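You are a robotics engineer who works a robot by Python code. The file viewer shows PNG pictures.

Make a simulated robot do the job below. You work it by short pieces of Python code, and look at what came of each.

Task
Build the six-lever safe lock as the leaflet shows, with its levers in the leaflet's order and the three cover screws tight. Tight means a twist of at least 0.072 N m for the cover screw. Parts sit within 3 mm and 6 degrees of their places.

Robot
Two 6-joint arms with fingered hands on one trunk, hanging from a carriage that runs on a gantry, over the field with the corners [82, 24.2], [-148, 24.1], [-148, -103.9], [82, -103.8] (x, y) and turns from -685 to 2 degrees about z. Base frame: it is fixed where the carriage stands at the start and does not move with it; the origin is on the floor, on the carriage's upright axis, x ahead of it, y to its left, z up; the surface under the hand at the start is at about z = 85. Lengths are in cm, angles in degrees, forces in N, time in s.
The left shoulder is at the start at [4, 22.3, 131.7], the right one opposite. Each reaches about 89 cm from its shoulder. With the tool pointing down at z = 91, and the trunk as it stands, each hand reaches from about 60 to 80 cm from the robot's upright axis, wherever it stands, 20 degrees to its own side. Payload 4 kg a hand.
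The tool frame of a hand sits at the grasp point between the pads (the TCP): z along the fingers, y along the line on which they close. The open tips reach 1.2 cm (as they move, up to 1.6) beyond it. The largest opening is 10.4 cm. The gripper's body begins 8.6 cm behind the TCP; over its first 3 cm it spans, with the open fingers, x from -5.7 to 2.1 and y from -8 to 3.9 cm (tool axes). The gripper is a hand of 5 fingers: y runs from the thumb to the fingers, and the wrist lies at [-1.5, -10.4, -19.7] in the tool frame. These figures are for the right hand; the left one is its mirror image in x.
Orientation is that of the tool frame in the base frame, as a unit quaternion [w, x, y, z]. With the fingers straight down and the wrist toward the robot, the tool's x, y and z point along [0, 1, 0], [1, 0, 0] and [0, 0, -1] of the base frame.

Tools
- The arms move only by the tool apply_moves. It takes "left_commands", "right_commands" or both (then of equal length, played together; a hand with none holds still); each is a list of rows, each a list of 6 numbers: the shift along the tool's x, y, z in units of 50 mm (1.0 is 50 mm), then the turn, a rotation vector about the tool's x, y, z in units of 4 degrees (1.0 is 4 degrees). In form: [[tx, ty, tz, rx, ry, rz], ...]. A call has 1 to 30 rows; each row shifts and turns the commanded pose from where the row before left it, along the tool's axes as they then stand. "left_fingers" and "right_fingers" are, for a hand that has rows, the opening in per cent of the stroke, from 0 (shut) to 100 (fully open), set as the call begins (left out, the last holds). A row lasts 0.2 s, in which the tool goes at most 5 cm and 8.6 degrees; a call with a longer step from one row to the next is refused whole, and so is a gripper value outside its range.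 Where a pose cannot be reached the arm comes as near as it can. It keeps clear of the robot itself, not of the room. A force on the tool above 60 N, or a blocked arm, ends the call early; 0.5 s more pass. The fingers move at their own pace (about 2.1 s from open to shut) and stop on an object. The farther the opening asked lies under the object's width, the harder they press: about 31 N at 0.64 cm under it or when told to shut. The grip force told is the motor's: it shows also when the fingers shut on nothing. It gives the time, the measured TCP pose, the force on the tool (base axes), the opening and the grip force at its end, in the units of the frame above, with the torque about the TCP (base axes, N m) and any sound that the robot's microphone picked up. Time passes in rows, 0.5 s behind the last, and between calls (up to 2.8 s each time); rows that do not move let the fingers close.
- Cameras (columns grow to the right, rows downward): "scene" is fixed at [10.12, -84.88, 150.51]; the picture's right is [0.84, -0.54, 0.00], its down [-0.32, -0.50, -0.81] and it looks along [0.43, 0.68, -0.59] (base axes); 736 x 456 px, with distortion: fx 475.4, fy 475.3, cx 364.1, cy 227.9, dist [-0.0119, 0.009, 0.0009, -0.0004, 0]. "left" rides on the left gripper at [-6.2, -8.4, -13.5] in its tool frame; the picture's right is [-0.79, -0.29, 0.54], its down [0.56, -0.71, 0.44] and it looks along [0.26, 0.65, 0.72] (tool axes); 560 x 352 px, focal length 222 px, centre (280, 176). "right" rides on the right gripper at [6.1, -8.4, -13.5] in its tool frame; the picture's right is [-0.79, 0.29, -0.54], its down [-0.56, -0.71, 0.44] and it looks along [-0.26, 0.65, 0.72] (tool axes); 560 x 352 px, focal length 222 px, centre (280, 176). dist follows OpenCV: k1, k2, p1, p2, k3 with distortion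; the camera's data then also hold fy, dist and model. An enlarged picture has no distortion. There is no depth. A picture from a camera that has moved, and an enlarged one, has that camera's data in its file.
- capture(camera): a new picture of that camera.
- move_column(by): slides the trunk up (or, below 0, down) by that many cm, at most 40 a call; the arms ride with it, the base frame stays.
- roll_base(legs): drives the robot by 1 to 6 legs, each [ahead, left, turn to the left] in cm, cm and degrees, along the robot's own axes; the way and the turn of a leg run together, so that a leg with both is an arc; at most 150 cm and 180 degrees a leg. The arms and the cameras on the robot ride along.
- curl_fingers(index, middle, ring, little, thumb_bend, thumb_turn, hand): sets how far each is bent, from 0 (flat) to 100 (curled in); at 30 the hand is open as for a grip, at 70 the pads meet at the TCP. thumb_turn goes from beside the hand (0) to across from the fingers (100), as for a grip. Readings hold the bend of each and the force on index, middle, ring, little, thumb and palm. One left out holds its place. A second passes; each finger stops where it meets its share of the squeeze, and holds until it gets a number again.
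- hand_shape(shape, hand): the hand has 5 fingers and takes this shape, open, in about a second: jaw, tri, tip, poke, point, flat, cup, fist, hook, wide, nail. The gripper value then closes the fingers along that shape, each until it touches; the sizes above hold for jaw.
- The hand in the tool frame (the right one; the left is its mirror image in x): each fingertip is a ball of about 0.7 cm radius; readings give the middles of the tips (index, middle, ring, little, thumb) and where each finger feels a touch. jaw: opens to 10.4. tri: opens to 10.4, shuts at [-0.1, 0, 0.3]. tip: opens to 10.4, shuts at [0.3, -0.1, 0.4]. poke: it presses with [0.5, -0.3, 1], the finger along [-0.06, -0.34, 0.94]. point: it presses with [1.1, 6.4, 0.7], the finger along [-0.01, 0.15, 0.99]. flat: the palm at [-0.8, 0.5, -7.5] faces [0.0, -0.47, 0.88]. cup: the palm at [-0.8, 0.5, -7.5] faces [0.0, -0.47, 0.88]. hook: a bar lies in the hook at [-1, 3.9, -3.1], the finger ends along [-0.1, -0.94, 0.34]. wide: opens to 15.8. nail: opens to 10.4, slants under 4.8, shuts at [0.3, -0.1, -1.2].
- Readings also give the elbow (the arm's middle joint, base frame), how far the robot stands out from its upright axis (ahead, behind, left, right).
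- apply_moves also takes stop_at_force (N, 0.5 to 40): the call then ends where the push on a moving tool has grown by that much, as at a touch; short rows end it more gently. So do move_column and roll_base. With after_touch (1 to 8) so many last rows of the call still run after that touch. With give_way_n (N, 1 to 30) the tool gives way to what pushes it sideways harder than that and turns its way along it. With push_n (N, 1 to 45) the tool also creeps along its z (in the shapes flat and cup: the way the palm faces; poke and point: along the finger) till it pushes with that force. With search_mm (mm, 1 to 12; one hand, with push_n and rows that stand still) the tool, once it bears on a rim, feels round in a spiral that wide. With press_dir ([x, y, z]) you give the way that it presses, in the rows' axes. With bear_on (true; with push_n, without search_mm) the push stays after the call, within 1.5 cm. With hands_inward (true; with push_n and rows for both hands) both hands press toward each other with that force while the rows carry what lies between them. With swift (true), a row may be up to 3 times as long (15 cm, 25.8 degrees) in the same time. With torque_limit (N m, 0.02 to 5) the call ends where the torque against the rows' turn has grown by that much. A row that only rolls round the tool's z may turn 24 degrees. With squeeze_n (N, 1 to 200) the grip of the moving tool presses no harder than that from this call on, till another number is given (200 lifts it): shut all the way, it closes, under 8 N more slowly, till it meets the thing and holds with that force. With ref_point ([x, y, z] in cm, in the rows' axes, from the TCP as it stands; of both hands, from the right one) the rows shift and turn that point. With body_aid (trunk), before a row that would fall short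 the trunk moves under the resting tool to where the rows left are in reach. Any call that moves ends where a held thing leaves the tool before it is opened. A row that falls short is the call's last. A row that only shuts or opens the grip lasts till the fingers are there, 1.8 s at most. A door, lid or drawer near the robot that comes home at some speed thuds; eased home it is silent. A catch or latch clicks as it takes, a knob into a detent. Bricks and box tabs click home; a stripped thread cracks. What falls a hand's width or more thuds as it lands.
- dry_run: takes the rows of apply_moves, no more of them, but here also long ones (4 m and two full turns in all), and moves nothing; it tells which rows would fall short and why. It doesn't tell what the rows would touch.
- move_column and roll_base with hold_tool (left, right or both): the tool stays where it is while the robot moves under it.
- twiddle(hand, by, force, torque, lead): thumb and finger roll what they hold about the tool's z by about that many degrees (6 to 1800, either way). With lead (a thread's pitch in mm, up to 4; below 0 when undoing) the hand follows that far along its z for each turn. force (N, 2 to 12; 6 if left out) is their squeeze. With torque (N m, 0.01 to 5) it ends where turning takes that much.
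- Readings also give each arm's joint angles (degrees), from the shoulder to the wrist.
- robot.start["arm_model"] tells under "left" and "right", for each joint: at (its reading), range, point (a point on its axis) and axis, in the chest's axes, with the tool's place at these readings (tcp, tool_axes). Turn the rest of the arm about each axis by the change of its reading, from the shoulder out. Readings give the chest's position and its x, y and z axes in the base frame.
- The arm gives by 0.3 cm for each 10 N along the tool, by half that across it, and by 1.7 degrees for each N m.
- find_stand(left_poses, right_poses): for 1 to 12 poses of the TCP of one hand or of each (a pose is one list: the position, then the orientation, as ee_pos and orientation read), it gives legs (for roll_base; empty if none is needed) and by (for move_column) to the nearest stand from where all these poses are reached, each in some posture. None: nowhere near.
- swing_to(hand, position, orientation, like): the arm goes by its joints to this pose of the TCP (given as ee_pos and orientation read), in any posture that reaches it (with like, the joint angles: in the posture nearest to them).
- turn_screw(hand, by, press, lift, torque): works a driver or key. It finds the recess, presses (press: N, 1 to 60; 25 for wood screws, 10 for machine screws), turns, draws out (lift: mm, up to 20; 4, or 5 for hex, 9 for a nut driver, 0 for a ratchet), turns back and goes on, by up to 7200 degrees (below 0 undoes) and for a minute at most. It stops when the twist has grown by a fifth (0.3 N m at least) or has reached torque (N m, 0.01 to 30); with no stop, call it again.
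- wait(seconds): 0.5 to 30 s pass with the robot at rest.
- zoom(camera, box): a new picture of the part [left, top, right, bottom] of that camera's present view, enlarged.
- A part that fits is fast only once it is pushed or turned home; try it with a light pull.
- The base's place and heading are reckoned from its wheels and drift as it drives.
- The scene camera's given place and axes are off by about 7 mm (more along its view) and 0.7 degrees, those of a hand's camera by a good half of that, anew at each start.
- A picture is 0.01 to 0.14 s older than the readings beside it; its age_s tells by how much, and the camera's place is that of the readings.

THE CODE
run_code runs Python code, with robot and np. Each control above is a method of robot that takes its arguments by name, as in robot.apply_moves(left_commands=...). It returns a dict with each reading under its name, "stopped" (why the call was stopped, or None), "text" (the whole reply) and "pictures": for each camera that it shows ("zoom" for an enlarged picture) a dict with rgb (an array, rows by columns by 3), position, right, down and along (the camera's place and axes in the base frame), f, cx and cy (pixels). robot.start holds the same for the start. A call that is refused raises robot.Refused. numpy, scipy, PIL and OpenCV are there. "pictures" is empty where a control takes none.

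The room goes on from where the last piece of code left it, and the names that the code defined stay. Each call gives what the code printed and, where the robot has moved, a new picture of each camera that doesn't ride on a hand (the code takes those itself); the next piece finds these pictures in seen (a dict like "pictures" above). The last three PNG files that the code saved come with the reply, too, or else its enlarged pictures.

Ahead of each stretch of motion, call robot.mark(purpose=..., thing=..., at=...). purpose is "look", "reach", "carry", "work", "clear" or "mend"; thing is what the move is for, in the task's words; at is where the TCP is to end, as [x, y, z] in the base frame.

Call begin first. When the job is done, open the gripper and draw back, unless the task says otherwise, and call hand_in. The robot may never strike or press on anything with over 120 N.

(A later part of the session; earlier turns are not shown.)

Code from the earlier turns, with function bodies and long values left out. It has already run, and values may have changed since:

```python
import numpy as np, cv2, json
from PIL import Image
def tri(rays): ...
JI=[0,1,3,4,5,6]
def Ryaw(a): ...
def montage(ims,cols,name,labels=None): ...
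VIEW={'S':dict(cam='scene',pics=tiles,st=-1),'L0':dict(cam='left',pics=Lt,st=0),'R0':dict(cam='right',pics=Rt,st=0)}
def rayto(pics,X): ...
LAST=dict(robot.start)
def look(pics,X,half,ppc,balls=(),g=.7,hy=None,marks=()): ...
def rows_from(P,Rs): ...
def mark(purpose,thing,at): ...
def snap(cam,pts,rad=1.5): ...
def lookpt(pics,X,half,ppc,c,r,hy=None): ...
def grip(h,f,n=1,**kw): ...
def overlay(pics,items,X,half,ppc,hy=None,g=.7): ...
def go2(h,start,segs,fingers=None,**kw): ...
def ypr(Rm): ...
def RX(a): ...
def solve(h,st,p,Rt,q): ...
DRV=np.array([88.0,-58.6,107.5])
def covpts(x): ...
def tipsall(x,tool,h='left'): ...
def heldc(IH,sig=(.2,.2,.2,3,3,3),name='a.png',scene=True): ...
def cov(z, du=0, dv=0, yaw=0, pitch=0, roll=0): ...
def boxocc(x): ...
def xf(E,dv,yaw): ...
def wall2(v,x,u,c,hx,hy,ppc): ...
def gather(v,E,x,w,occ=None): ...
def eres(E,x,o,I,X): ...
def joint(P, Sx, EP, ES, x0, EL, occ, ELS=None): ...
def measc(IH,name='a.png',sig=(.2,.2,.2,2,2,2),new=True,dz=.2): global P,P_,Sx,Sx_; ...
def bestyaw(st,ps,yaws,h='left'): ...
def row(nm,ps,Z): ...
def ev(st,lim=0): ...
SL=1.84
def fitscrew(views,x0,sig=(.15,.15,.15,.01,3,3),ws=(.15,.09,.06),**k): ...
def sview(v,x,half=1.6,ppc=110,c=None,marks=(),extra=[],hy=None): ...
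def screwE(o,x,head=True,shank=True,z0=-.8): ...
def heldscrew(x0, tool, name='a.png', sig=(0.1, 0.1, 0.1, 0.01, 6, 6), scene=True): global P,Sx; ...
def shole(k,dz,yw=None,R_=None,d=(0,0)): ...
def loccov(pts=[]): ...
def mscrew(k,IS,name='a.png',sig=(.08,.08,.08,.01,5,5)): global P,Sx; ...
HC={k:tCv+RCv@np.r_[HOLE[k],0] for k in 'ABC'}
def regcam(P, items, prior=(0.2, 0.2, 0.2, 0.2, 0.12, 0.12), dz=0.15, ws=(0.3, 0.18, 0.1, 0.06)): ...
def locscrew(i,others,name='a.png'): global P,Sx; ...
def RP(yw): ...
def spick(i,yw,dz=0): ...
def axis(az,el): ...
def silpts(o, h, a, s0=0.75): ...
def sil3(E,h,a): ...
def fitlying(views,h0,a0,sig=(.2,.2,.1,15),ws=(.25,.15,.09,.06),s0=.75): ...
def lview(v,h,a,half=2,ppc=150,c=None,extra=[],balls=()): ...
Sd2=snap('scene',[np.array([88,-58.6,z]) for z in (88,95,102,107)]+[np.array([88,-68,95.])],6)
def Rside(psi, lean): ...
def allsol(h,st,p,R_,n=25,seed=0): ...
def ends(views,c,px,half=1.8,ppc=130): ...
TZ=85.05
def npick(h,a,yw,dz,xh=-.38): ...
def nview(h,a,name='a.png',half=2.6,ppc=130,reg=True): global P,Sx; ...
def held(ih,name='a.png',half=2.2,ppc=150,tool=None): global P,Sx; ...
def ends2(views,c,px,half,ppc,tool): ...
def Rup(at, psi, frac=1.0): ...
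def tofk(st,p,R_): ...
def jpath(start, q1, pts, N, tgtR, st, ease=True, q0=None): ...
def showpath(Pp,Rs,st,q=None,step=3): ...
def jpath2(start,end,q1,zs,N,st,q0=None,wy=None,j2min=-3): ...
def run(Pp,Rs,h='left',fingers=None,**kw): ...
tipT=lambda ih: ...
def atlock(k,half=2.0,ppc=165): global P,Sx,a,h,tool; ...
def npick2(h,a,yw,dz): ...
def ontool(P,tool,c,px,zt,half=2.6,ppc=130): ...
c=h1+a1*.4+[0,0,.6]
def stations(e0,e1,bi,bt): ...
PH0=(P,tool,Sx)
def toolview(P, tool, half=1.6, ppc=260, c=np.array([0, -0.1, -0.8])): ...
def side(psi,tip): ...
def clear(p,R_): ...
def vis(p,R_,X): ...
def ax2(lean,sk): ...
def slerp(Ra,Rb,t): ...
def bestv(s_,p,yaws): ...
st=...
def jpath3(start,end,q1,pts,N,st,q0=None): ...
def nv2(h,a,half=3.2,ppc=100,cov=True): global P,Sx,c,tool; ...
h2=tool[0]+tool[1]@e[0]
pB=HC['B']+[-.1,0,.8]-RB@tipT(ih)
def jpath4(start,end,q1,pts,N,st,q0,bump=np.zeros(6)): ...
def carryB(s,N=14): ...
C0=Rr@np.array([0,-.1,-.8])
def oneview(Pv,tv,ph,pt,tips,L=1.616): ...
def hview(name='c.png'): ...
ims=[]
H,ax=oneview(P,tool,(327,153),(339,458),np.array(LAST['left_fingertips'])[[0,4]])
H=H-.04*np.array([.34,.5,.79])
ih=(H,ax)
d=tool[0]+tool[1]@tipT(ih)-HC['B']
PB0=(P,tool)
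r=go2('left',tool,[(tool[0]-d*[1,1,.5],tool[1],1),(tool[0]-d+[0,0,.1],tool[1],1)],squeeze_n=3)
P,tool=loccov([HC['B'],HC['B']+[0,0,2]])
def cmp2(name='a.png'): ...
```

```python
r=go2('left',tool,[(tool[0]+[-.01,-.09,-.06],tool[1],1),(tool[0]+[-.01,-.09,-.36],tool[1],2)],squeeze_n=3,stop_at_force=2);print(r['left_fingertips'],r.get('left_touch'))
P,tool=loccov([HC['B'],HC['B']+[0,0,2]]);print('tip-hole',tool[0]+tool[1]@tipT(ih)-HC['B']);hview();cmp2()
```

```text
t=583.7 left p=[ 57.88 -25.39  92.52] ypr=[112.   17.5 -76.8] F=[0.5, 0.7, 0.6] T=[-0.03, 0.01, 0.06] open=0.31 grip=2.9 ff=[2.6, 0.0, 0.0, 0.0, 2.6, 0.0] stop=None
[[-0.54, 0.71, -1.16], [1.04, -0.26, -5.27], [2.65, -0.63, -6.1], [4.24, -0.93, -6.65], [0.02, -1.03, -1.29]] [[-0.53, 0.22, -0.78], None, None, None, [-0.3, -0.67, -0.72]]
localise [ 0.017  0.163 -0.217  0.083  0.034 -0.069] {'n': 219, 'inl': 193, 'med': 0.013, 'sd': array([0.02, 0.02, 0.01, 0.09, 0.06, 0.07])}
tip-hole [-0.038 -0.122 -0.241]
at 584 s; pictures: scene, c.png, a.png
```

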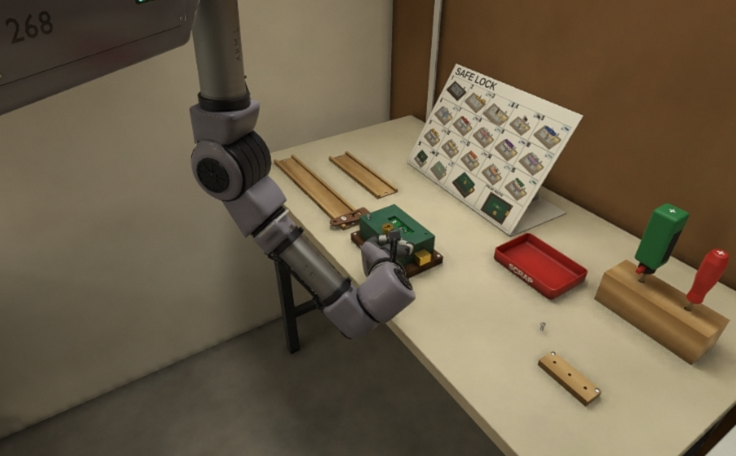

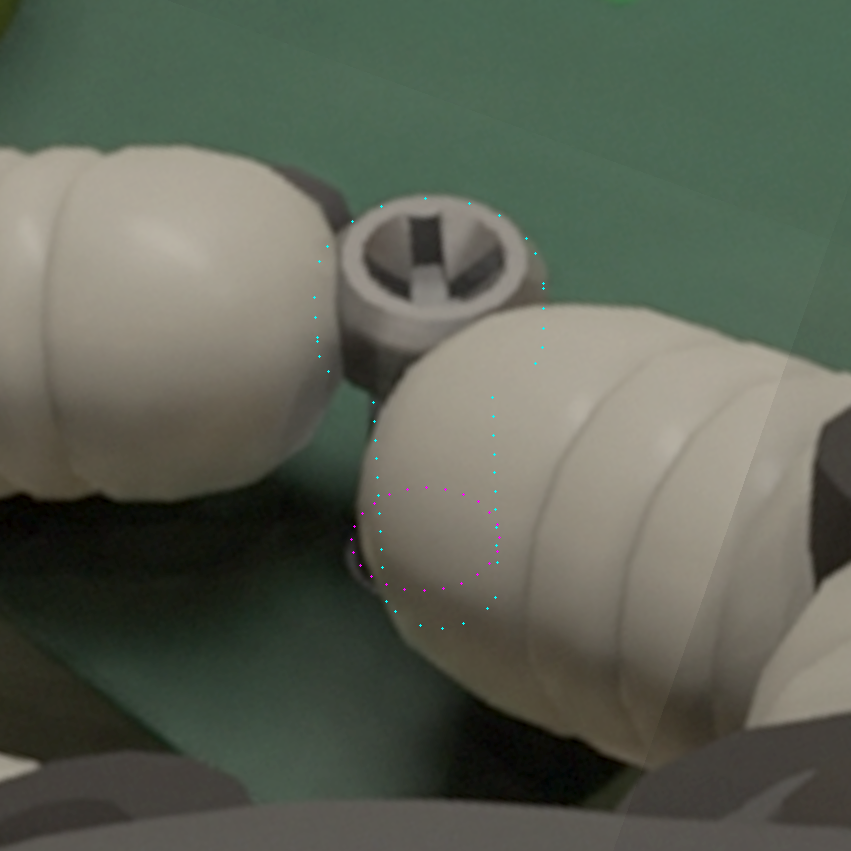

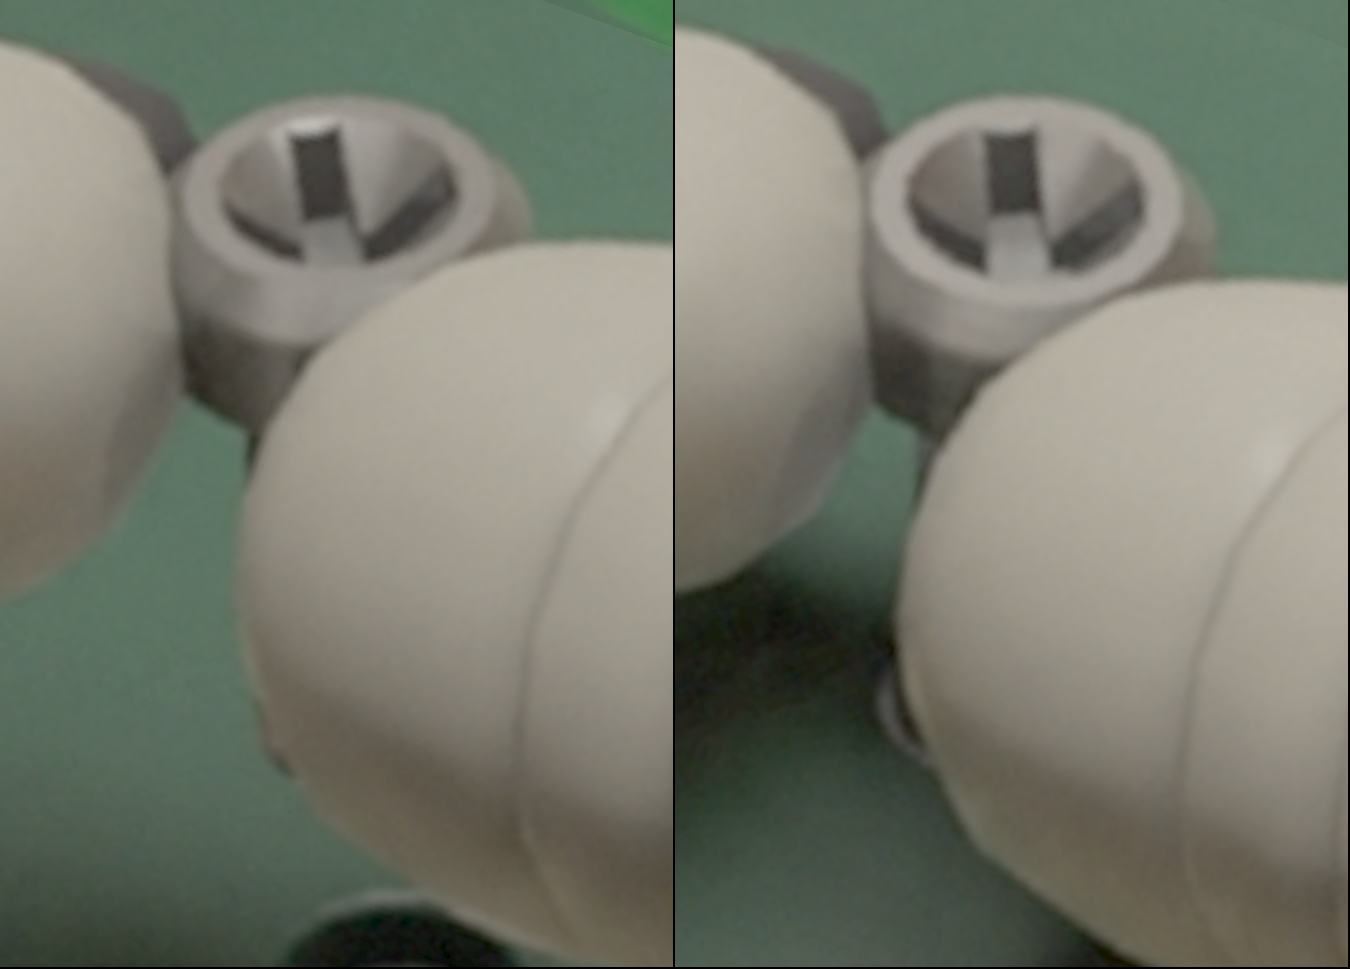

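```python
r=go2('left',tool,[(tool[0]+[.02,.09,-.2],tool[1],2)],squeeze_n=3,stop_at_force=2);print(r['left_fingertips'],r.get('left_touch'))
P,tool=loccov([HC['B'],HC['B']+[0,0,2]]);print('tip-hole',tool[0]+tool[1]@tipT(ih)-HC['B']);hview();cmp2()
```

```text
t=584.6 left p=[ 57.79 -25.24  92.29] ypr=[112.   17.5 -76.8] F=[-0.6, 0.0, 0.4] T=[0.01, -0.01, 0.01] open=0.15 grip=3.2 ff=[0.0, 0.1, 0.0, 0.1, 0.1, 0.1] stop=None
[[-0.58, 0.53, -1.22], [1.04, -0.26, -5.27], [2.65, -0.63, -6.1], [4.24, -0.93, -6.65], [-0.16, -0.78, -1.42]] None
localise [-0.142  0.094 -0.093  0.082  0.074 -0.095] {'n': 220, 'inl': 198, 'med': 0.014, 'sd': array([0.02, 0.02, 0.01, 0.09, 0.06, 0.07])}
tip-hole [ 0.04  -0.004 -0.42 ]
at 585 s; pictures: scene, c.png, a.png
```

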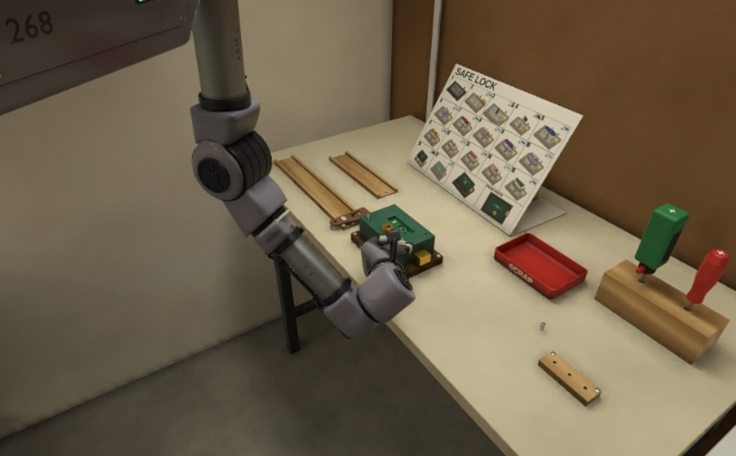

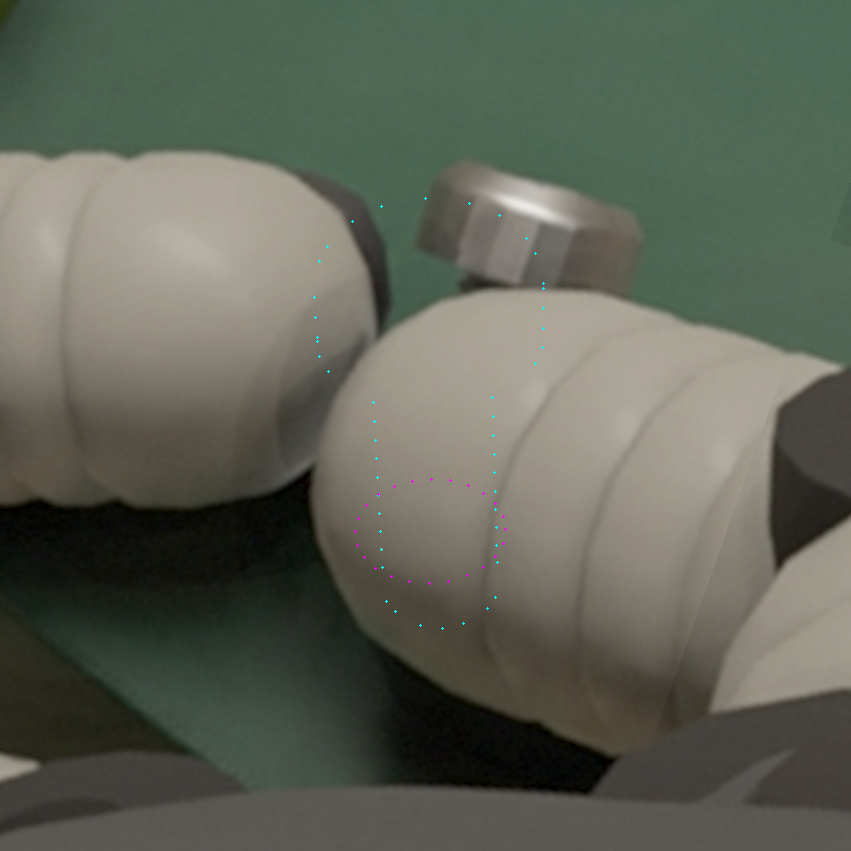

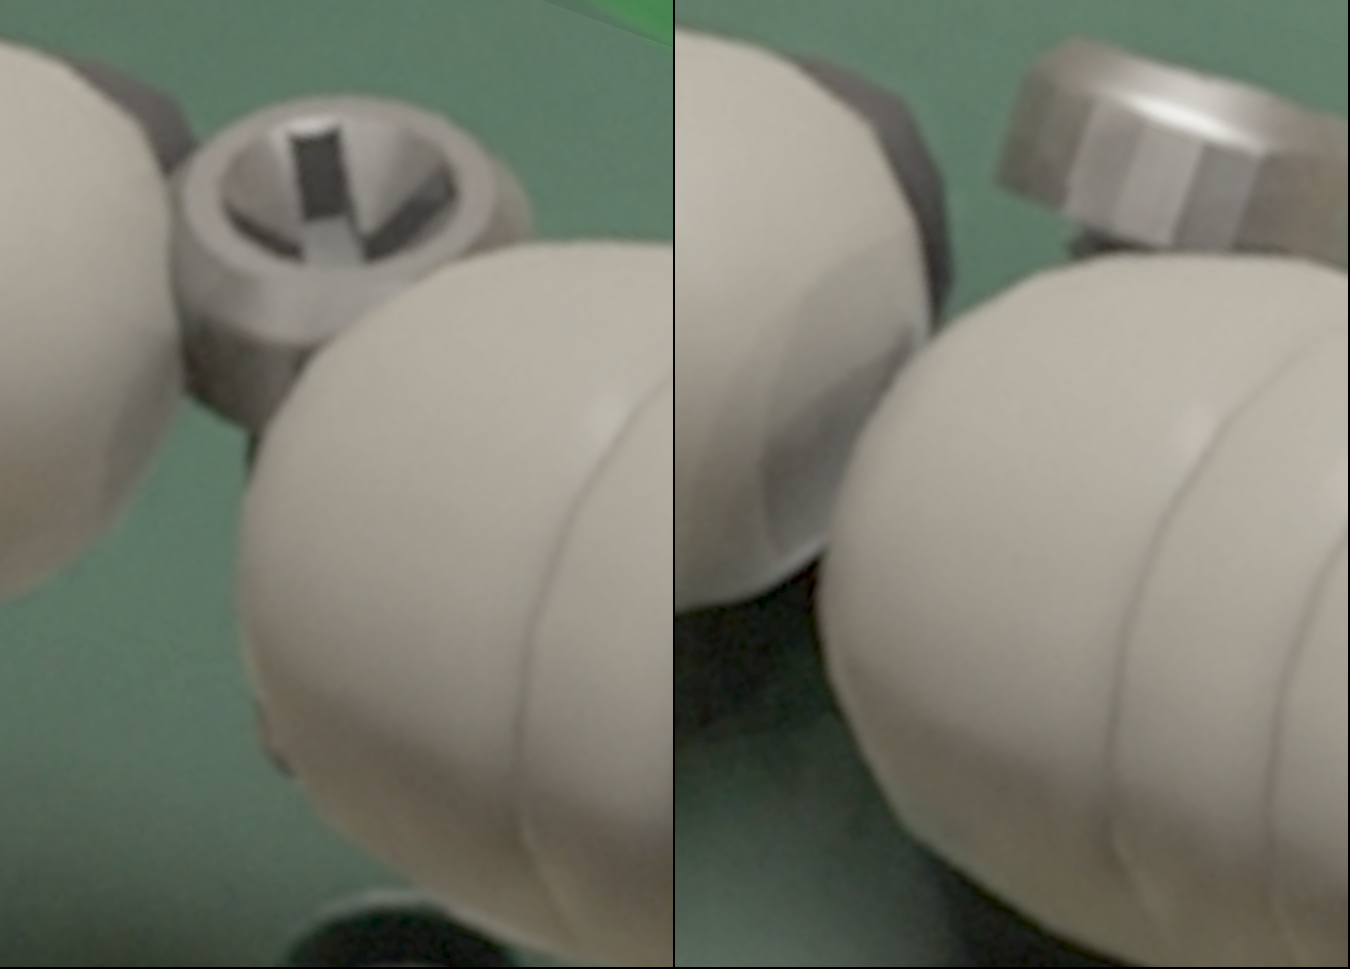

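```python
s=tool;q=np.array(LAST['left_joint angles'])[JI]
for yw in(-60,-50,-40,-30):print(yw,allsol('left',st,np.array([59.3,-24.6,92.0]),Ryaw(yw),12)[:2])
RN=Ryaw(-42);pN=np.array([59.6,-24.4,95.0]);q1,m=solve('left',st,pN,RN,np.array([-25,10,95,-10,-50,30.]));print(q1,m)
s1=(s[0]+[-1.6,-.7,1.6],s[1]);q0=solve('left',st,*s1,q)[0]
Pp,Rs=jpath4(s1,(pN,RN),q1,[(.2,[55,-27,98]),(.55,[56.5,-27,100]),(.85,[59,-25,97.5])],21,st,q0)
Pp=np.r_[[s[0],s[0]+[-.6,-.25,.25]],Pp];Rs=[s[1]]*2+Rs
showpath(Pp,Rs,st,step=2);print([float(clear(p,R_)[0][1]) for p,R_ in zip(Pp,Rs)]);print(robot.dry_run(left_commands=rows_from(Pp,Rs))['text'][:200])
P,_=loccov([HC['B'],HC['B']+[0,0,2]]);hview()
```

```text
-60 [(21, [-45, 45, 85, -82, 8, 123]), (21, [-45, 45, 85, -82, 8, 123])]
-50 [(21, [-45, 34, 101, 6, -20, 32]), (6, [-45, 55, 95, -158, 14, -143])]
-40 [(21, [-45, 31, 101, -8, -23, 49])]
-30 [(23, [-43, 28, 101, -16, -29, 61])]
[-49.263  37.037 105.74   -8.714 -24.253  55.452] 16.736979064584517
max step 1.7392527130926039 10.65454501860875
0 [ 57.8 -25.4  92.5] [  -8.   -4.   56.  -64.  -92. -126.] 6 low [ 52.8 -24.5  86.4] wrist [ 43. -41.  99.] cam [ 49. -35. 104.]
2 [ 56.2 -26.1  94.1] [ -11.   -6.   61.  -66.  -94. -128.] 4 low [ 51.2 -25.2  88. ] wrist [ 42. -42. 100.] cam [ 47. -35. 105.]
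4 [ 55.5 -26.6  95.9] [ -13.   -7.   69.  -66.  -92. -117.] 3 low [ 51.7 -27.3  89. ] wrist [ 41. -42. 103.] cam [ 45. -34. 107.]
6 [ 55.  -27.   97.8] [ -16.   -8.   77.  -65.  -89. -102.] 2 low [ 52.8 -30.   90.7] wrist [ 41. -42. 106.] cam [ 43. -33. 109.]
8 [ 55.1 -27.   98.7] [-18.  -9.  84. -63. -85. -87.] 1 low [ 54.7 -32.1  92.6] wrist [ 41. -41. 108.] cam [ 42. -31. 109.]
10 [ 55.5 -27.   99.4] [-21.  -8.  92. -59. -80. -72.] 2 low [ 51.6 -27.2  95.1] wrist [ 41. -40. 111.] cam [ 41. -30. 108.]
12 [ 56.1 -27.   99.9] [-23.  -6.  99. -53. -76. -57.] 4 low [ 52.9 -29.2  95.5] wrist [ 42. -38. 114.] cam [ 41. -30. 108.]
14 [ 56.7 -26.9 100. ] [-27.  -3. 107. -45. -71. -42.] 7 low [ 54.3 -30.9  96.3] wrist [ 43. -35. 116.] cam [ 42. -29. 108.]
16 [ 57.6 -26.3  99.3] [-31.   4. 112. -34. -66. -24.] 14 low [ 56.  -31.6  97.2] wrist [ 45. -31. 117.] cam [ 43. -29. 108.]
18 [ 58.6 -25.4  98.2] [-38.  16. 115. -22. -58.   0.] 26 low [ 57.8 -31.3  97.9] wrist [ 47. -27. 118.] cam [ 45. -27. 108.]
20 [ 59.2 -24.8  97. ] [-45.  28. 114. -13. -45.  27.] 21 low [ 59.5 -30.5  98.5] wrist [ 50. -22. 117.] cam [ 47. -26. 108.]
22 [ 59.5 -24.5  95.4] [-49.  36. 108. -10. -28.  51.] 17 low [ 61.  -29.5  98.2] wrist [ 52. -17. 115.] cam [ 49. -24. 109.]
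23 [ 59.6 -24.4  95. ] [-49.  37. 106.  -9. -24.  55.] 17 low [ 52.9 -21.6  98. ] wrist [ 53. -16. 115.] cam [ 49. -23. 108.]
[-0.1, 0.2, 1.9, 2.4, 2.9, 3.1, 3.4, 3.6, 3.8, 4.1, 4.3, 4.5, 4.9, 5.5, 5.8, 5.9, 5.9, 5.7, 5.5, 5.3, 5.0, 4.0, 3.1, 2.7]
every row is in reach
left fingertips at the last pose, as now bent (base frame): [[59.6, -25.1, 96.0], [60.1, -23.4, 100.1], [61.0, -21.9, 100.9], [61.8, -20.6, 101.5], [59.0, -23.8, 96.2]]
localise [-0.142  0.092 -0.093  0.075  0.073 -0.091] {'n': 220, 'inl': 196, 'med': 0.014, 'sd': array([0.02, 0.02, 0.01, 0.09, 0.06, 0.07])}
at 585 s; pictures: scene, c.png
```

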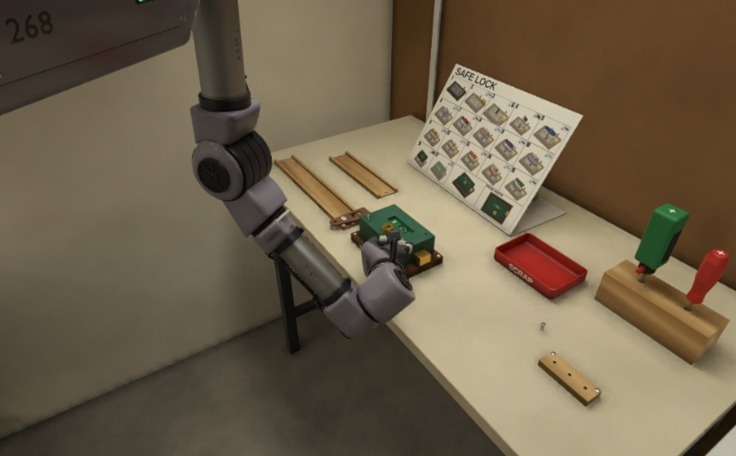

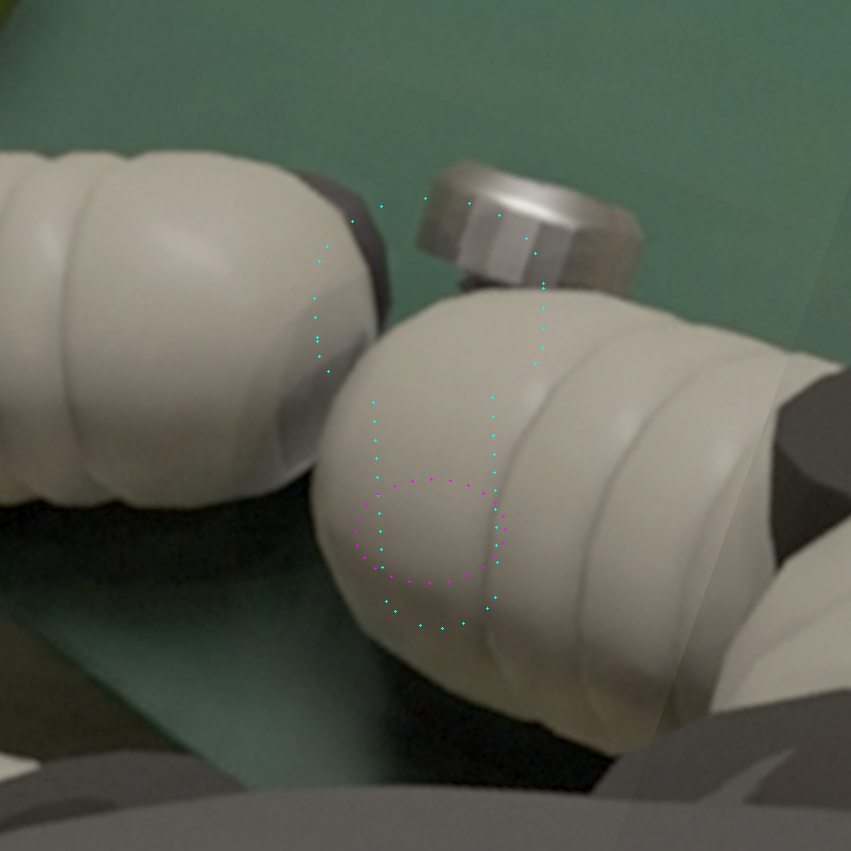

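```python
mark('mend','cover screw',pN)
r=go2('left',s,[(s[0]+[-.6,-.25,.25],s[1],1),(s1[0],s1[1],2)],fingers=4)
P,tool=loccov([HC['B'],HC['B']+[0,0,2]]);Sx=snap('scene',[HC['B']],3)
montage([look(v,HC['B']+[.5,.3,.5],2.2,150) for v in(Sx,P)],2,'a.png')
```

```text
t=585.7 left p=[ 56.18 -26.03  93.9 ] ypr=[112.   17.5 -76.7] F=[-0.3, 0.9, 0.2] T=[0.02, -0.01, -0.02] open=0.36 grip=0.1 ff=[0.1, 0.0, 0.0, 0.0, 0.0, 0.1] stop=None
localise [-0.042  0.129 -0.189  0.042  0.084 -0.107] {'n': 213, 'inl': 195, 'med': 0.014, 'sd': array([0.02, 0.02, 0.02, 0.09, 0.07, 0.07])}
at 586 s; pictures: scene, a.png
```

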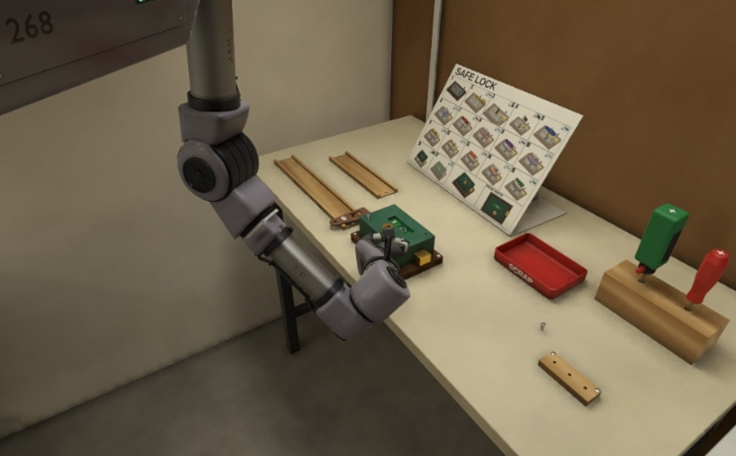

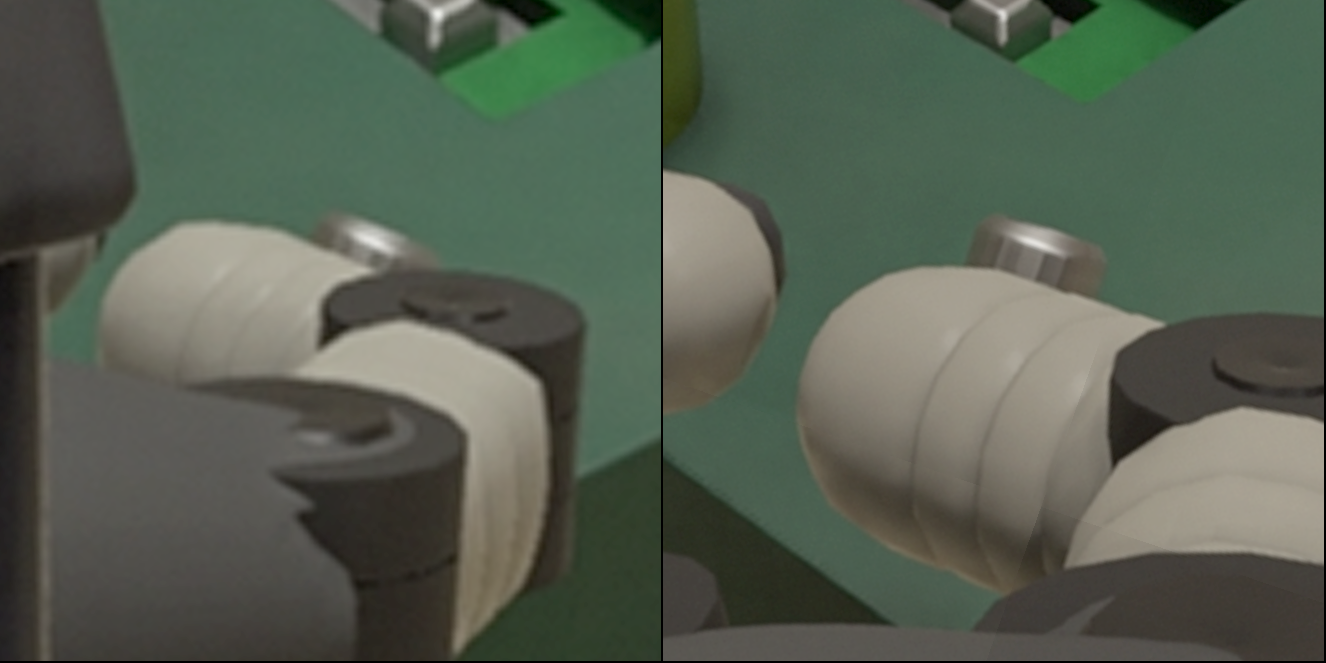

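```python
s=tool;q0=np.array(LAST['left_joint angles'])[JI]
Pp,Rs=jpath4(s,(pN,RN),q1,[(.2,[55.6,-25.5,97.5]),(.55,[57,-24.8,99.5]),(.85,[59,-24.5,97.3])],24,st,q0)
print(min([float(clear(p,R_)[0][1]) for p,R_ in zip(Pp,Rs)]),np.linalg.norm(np.array(rows_from(Pp,Rs))[:,3:],axis=1).max()*4)
r=run(Pp,Rs,swift=True);print(r['left_fingertips'])
hb=HC['B']+[.98,.44,1.08];ab=HC['B']-hb;ab/=np.linalg.norm(ab)
def bview(half=2.2,ppc=150,balls=False):
    global P,tool,Sx,c
    P,tool=loccov([HC['B'],HC['B']+[0,0,2]]);Sx=snap('scene',[HC['B']],3.5);c=HC['B']+[.5,.3,.6];print(tool[0],ypr(tool[1]))
    W=[tool[0]+tool[1]@np.array(b) for b in np.array(LAST['left_fingertips'])[[0,4]]];print(np.round(W-HC['B'],2))
    ring=np.array([[.31*np.cos(t),.31*np.sin(t),0,0,0,0] for t in np.arange(24)*np.pi/12])
    montage([lview(v,hb,ab,half,ppc,c=c,extra=[(ring,np.r_[HC['B'],0,0,0])],balls=[(W[0],.7),(W[1],.78)] if balls else()) for v in(Sx,P)],2,'a.png')
bview()
```

```text
1.9 9.27066195891122
t=591.0 left p=[ 59.83 -24.19  94.84] ypr=[-41.9   0.3  -0. ] F=[-0.5, 0.0, -0.3] T=[-0.06, -0.01, 0.01] open=0.36 grip=0.0 ff=[0.0, 0.0, 0.0, 0.0, 0.0, 0.0] stop=None
[[-0.66, 0.91, -1.17], [1.04, -0.35, -4.76], [2.6, -0.78, -5.5], [4.18, -0.94, -6.19], [-0.08, -0.96, -1.29]]
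localise [ 0.113  0.071  0.065  0.039 -0.057 -0.025] {'n': 143, 'inl': 123, 'med': 0.013, 'sd': array([0.02, 0.01, 0.02, 0.1 , 0.1 , 0.11])}
[ 59.537 -24.456  94.981] [-41.81    0.161   0.123]
[[2.6  0.15 4.13]
 [1.6  1.83 4.26]]
at 591 s; pictures: scene, a.png
```

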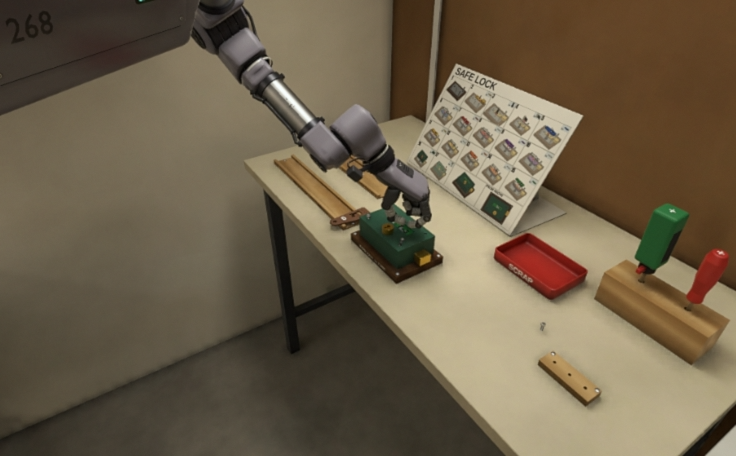

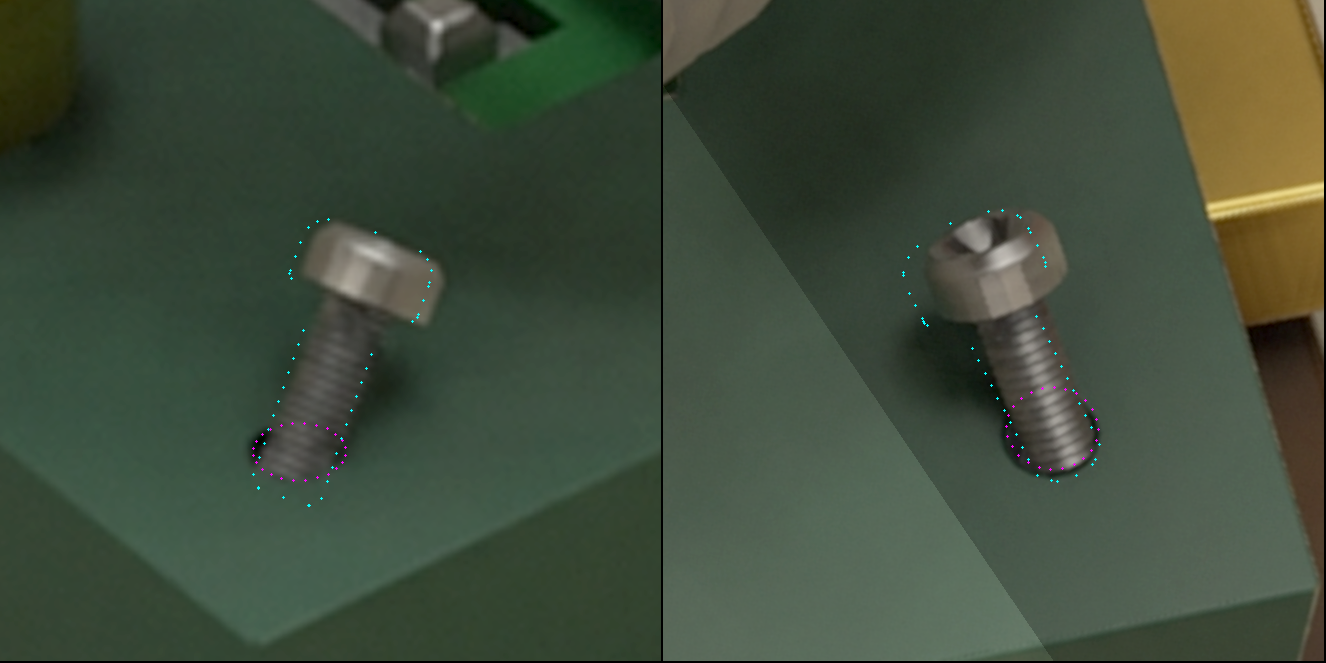

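```python
pts=[]
for px in(((383,247),(321,233)),((366,296),(339,285)),((297,455),(394,438))):
    X_,e=tri([rayto(v,lookpt(v,c,2.2,150,*p)) for v,p in zip((Sx,P),px)]);pts.append(X_);print(X_-HC['B'],np.round(e,2))
hb=pts[0];ab=HC['B']+[0,0,0]-hb;L=np.linalg.norm(ab);ab/=L;print(L,ab,'tilt',np.degrees(np.arccos(-ab[2])),'heading',np.degrees(np.arctan2(-ab[1],-ab[0])))
montage([lview(v,hb,ab,2.2,150,c=c) for v in(Sx,P)],2,'a.png')
```

```text
[0.932 0.265 1.12 ] [0.01 0.01]
[0.707 0.193 0.84 ] [0.01 0.01]
[-0.057 -0.022 -0.007] [0.02 0.02]
1.4812575773409138 [-0.629 -0.179 -0.756] tilt 40.85179056668018 heading 15.897617286156667
at 591 s; pictures: a.png
```

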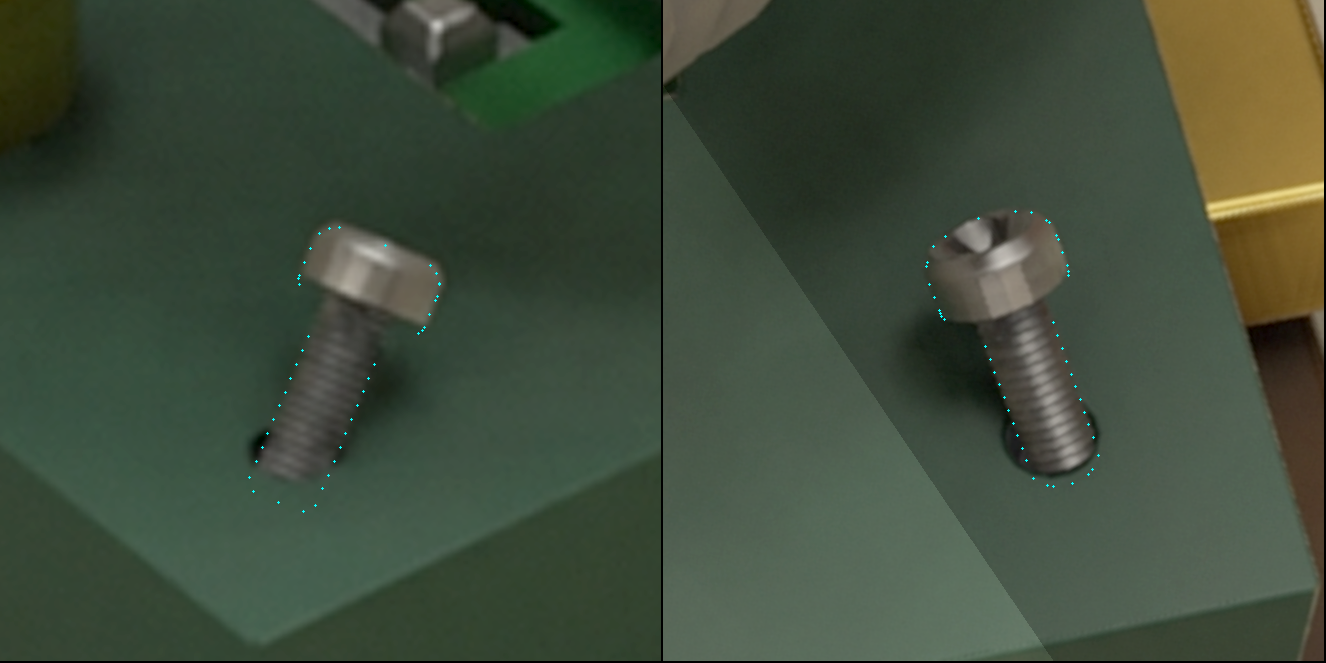

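```python
U=np.array([np.cos(np.radians(16)),np.sin(np.radians(16)),0]);tips=np.array(LAST['left_fingertips'])[[0,4]];MIDb=tips.mean(0)+[0,.03,0]
RN=Ryaw(-52)@RX(9);print('thumb IP',(RN@(np.array([0,-3.1,-2.0])-MIDb)).round(2),'balls',((tips-MIDb)@RN.T).round(2))
def nud(D,hh):return HC['B']+U*D+[0,0,hh]-RN@MIDb
print(solve('left',st,nud(1.5,1),RN,np.array(LAST['left_joint angles'])[JI]),clear(nud(1.9,1.03),RN))
mark('mend','cover screw',nud(.7,1.25))
if (RN@(np.array([0,-3.1,-2.0])-MIDb))[2]>1:
    r=go2('left',tool,[(nud(2.05,2.2),RN,3),(nud(1.85,1.05),RN,3)],stop_at_force=2.5);print(r.get('left_touch'))
    bview(2.6,127,True)
```

```text
thumb IP [-1.52  2.55  1.25] balls [[ 0.32 -0.88 -0.2 ]
 [-0.35  0.92  0.21]]
(array([-41.769,  35.273, 105.081,  18.684, -34.074,  20.482]), np.float64(24.23109466064478)) [('iD', np.float64(0.0)), ('tI', np.float64(0.3)), ('mP', np.float64(1.2)), ('rP', np.float64(1.6))]
t=592.8 left p=[ 59.25 -24.64  91.66] ypr=[-52.2   9.1  -0. ] F=[0.4, 0.8, 0.1] T=[-0.01, 0.01, -0.04] open=0.36 grip=0.0 ff=[0.1, 0.0, 0.0, 0.0, 0.1, 0.1] stop=None
None
localise [ 0.119  0.119 -0.104  0.087 -0.049 -0.036] {'n': 118, 'inl': 102, 'med': 0.014, 'sd': array([0.03, 0.01, 0.03, 0.12, 0.11, 0.11])}
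[ 59.053 -24.87   91.852] [-52.141   9.081  -0.058]
[[ 2.03 -0.42  0.85]
 [ 1.36  1.38  1.26]]
at 593 s; pictures: scene, a.png
```

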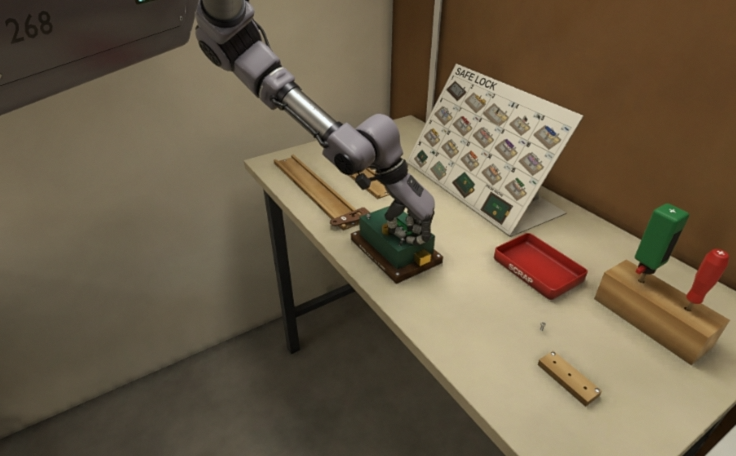

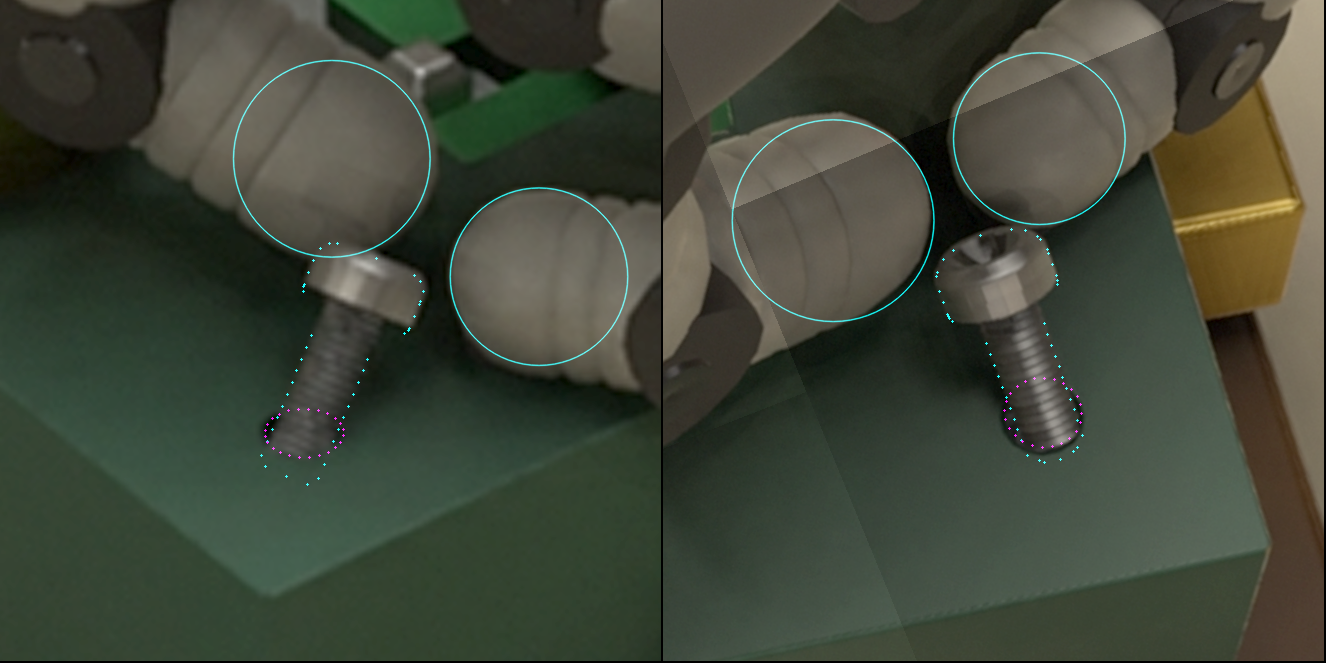

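```python
r=go2('left',tool,[(nud(1.5,1.03),RN,1),(nud(1.3,1.12),RN,2),(nud(1.08,1.24),RN,2)],stop_at_force=2.5);print(r.get('left_touch'))
bview(2.2,150,True)
```

```text
t=594.3 left p=[ 58.65 -24.91  91.91] ypr=[-52.2   9.   -0.1] F=[0.4, 0.3, 0.0] T=[0.0, -0.03, -0.02] open=0.36 grip=0.0 ff=[0.1, 0.0, 0.0, 0.0, 0.0, 0.0] stop=None
None
localise [ 0.13   0.048 -0.076 -0.003 -0.021 -0.012] {'n': 115, 'inl': 105, 'med': 0.015, 'sd': array([0.03, 0.01, 0.03, 0.13, 0.11, 0.11])}
[ 58.474 -25.031  92.078] [-52.142   9.147   0.063]
[[ 1.45 -0.58  1.07]
 [ 0.78  1.22  1.49]]
at 594 s; pictures: scene, a.png
```

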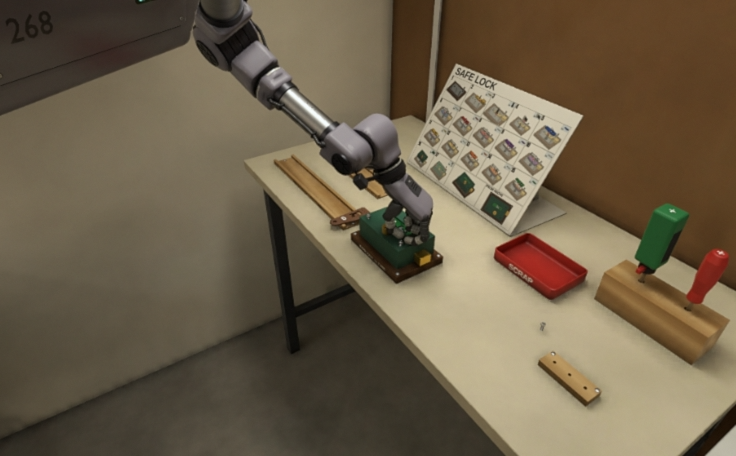

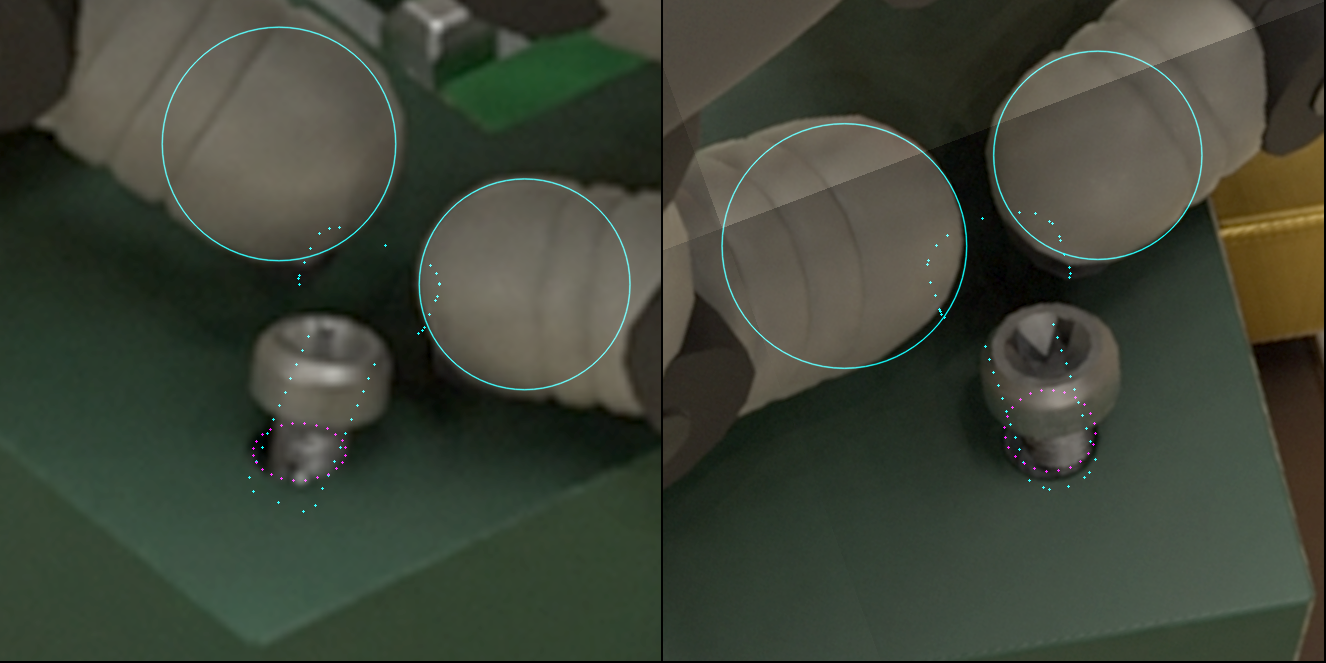

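```python
HB,e=tri([rayto(v,lookpt(v,c,2.2,150,*p)) for v,p in zip((Sx,P),((323,335),(384,342)))]);print('head B',HB-HC['B'],e)
HEAD={'A':HC['A']+[-.054,-.043,.795],'B':HB}
Cd=np.array([88,-61,97.])
for px in((0,335),(880,482)):
    o,d=rayto(Sd2,lookpt(Sd2,Cd,14,36,*px));print('wall foot',o+d*(TZ-o[2])/d[2])
print(DRV)
Sd3=snap('scene',[np.array([88,-58.6,z]) for z in (92,97,102,107)],4)
def box(c,hx,hy,z0,z1):
    E=[]
    for t in np.linspace(-1,1,9):
        for s_ in(-1,1):
            for z in(z0,z1):E+=[[t*hx,s_*hy,z,0,0,0],[s_*hx,t*hy,z,0,0,0]]
            for s2 in(-1,1):E.append([s_*hx,s2*hy,z0+(z1-z0)*(t+1)/2,0,0,0])
    return np.array(E),np.r_[c,0,0,0,0]
axl=np.array([[0,0,z,0,0,0] for z in np.arange(87,108,.5)])
montage([overlay(v,[box(DRV[:2],2,2,97.1,107.5),(axl,np.r_[DRV[:2],0,0,0,0])],np.array([88,-58.6,99.5]),5,52,hy=9.5) for v in(Sd3,VIEW['drvL'])],2,'a.png')
Sl=snap('scene',[np.array([78,y,88.]) for y in(-2,-8,-14,-20,-26)],5);Image.fromarray(look(Sl,np.array([78,-12,88.]),13,52,hy=9)).save('b.png')
```

```text
head B [ 0.198 -0.003  0.879] [0.00473519728270213, 0.004735197282720768]
wall foot [110.208 -34.595  85.05 ]
wall foot [110.364 -67.378  85.05 ]
[ 88.  -58.6 107.5]
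at 594 s; pictures: a.png, b.png
```

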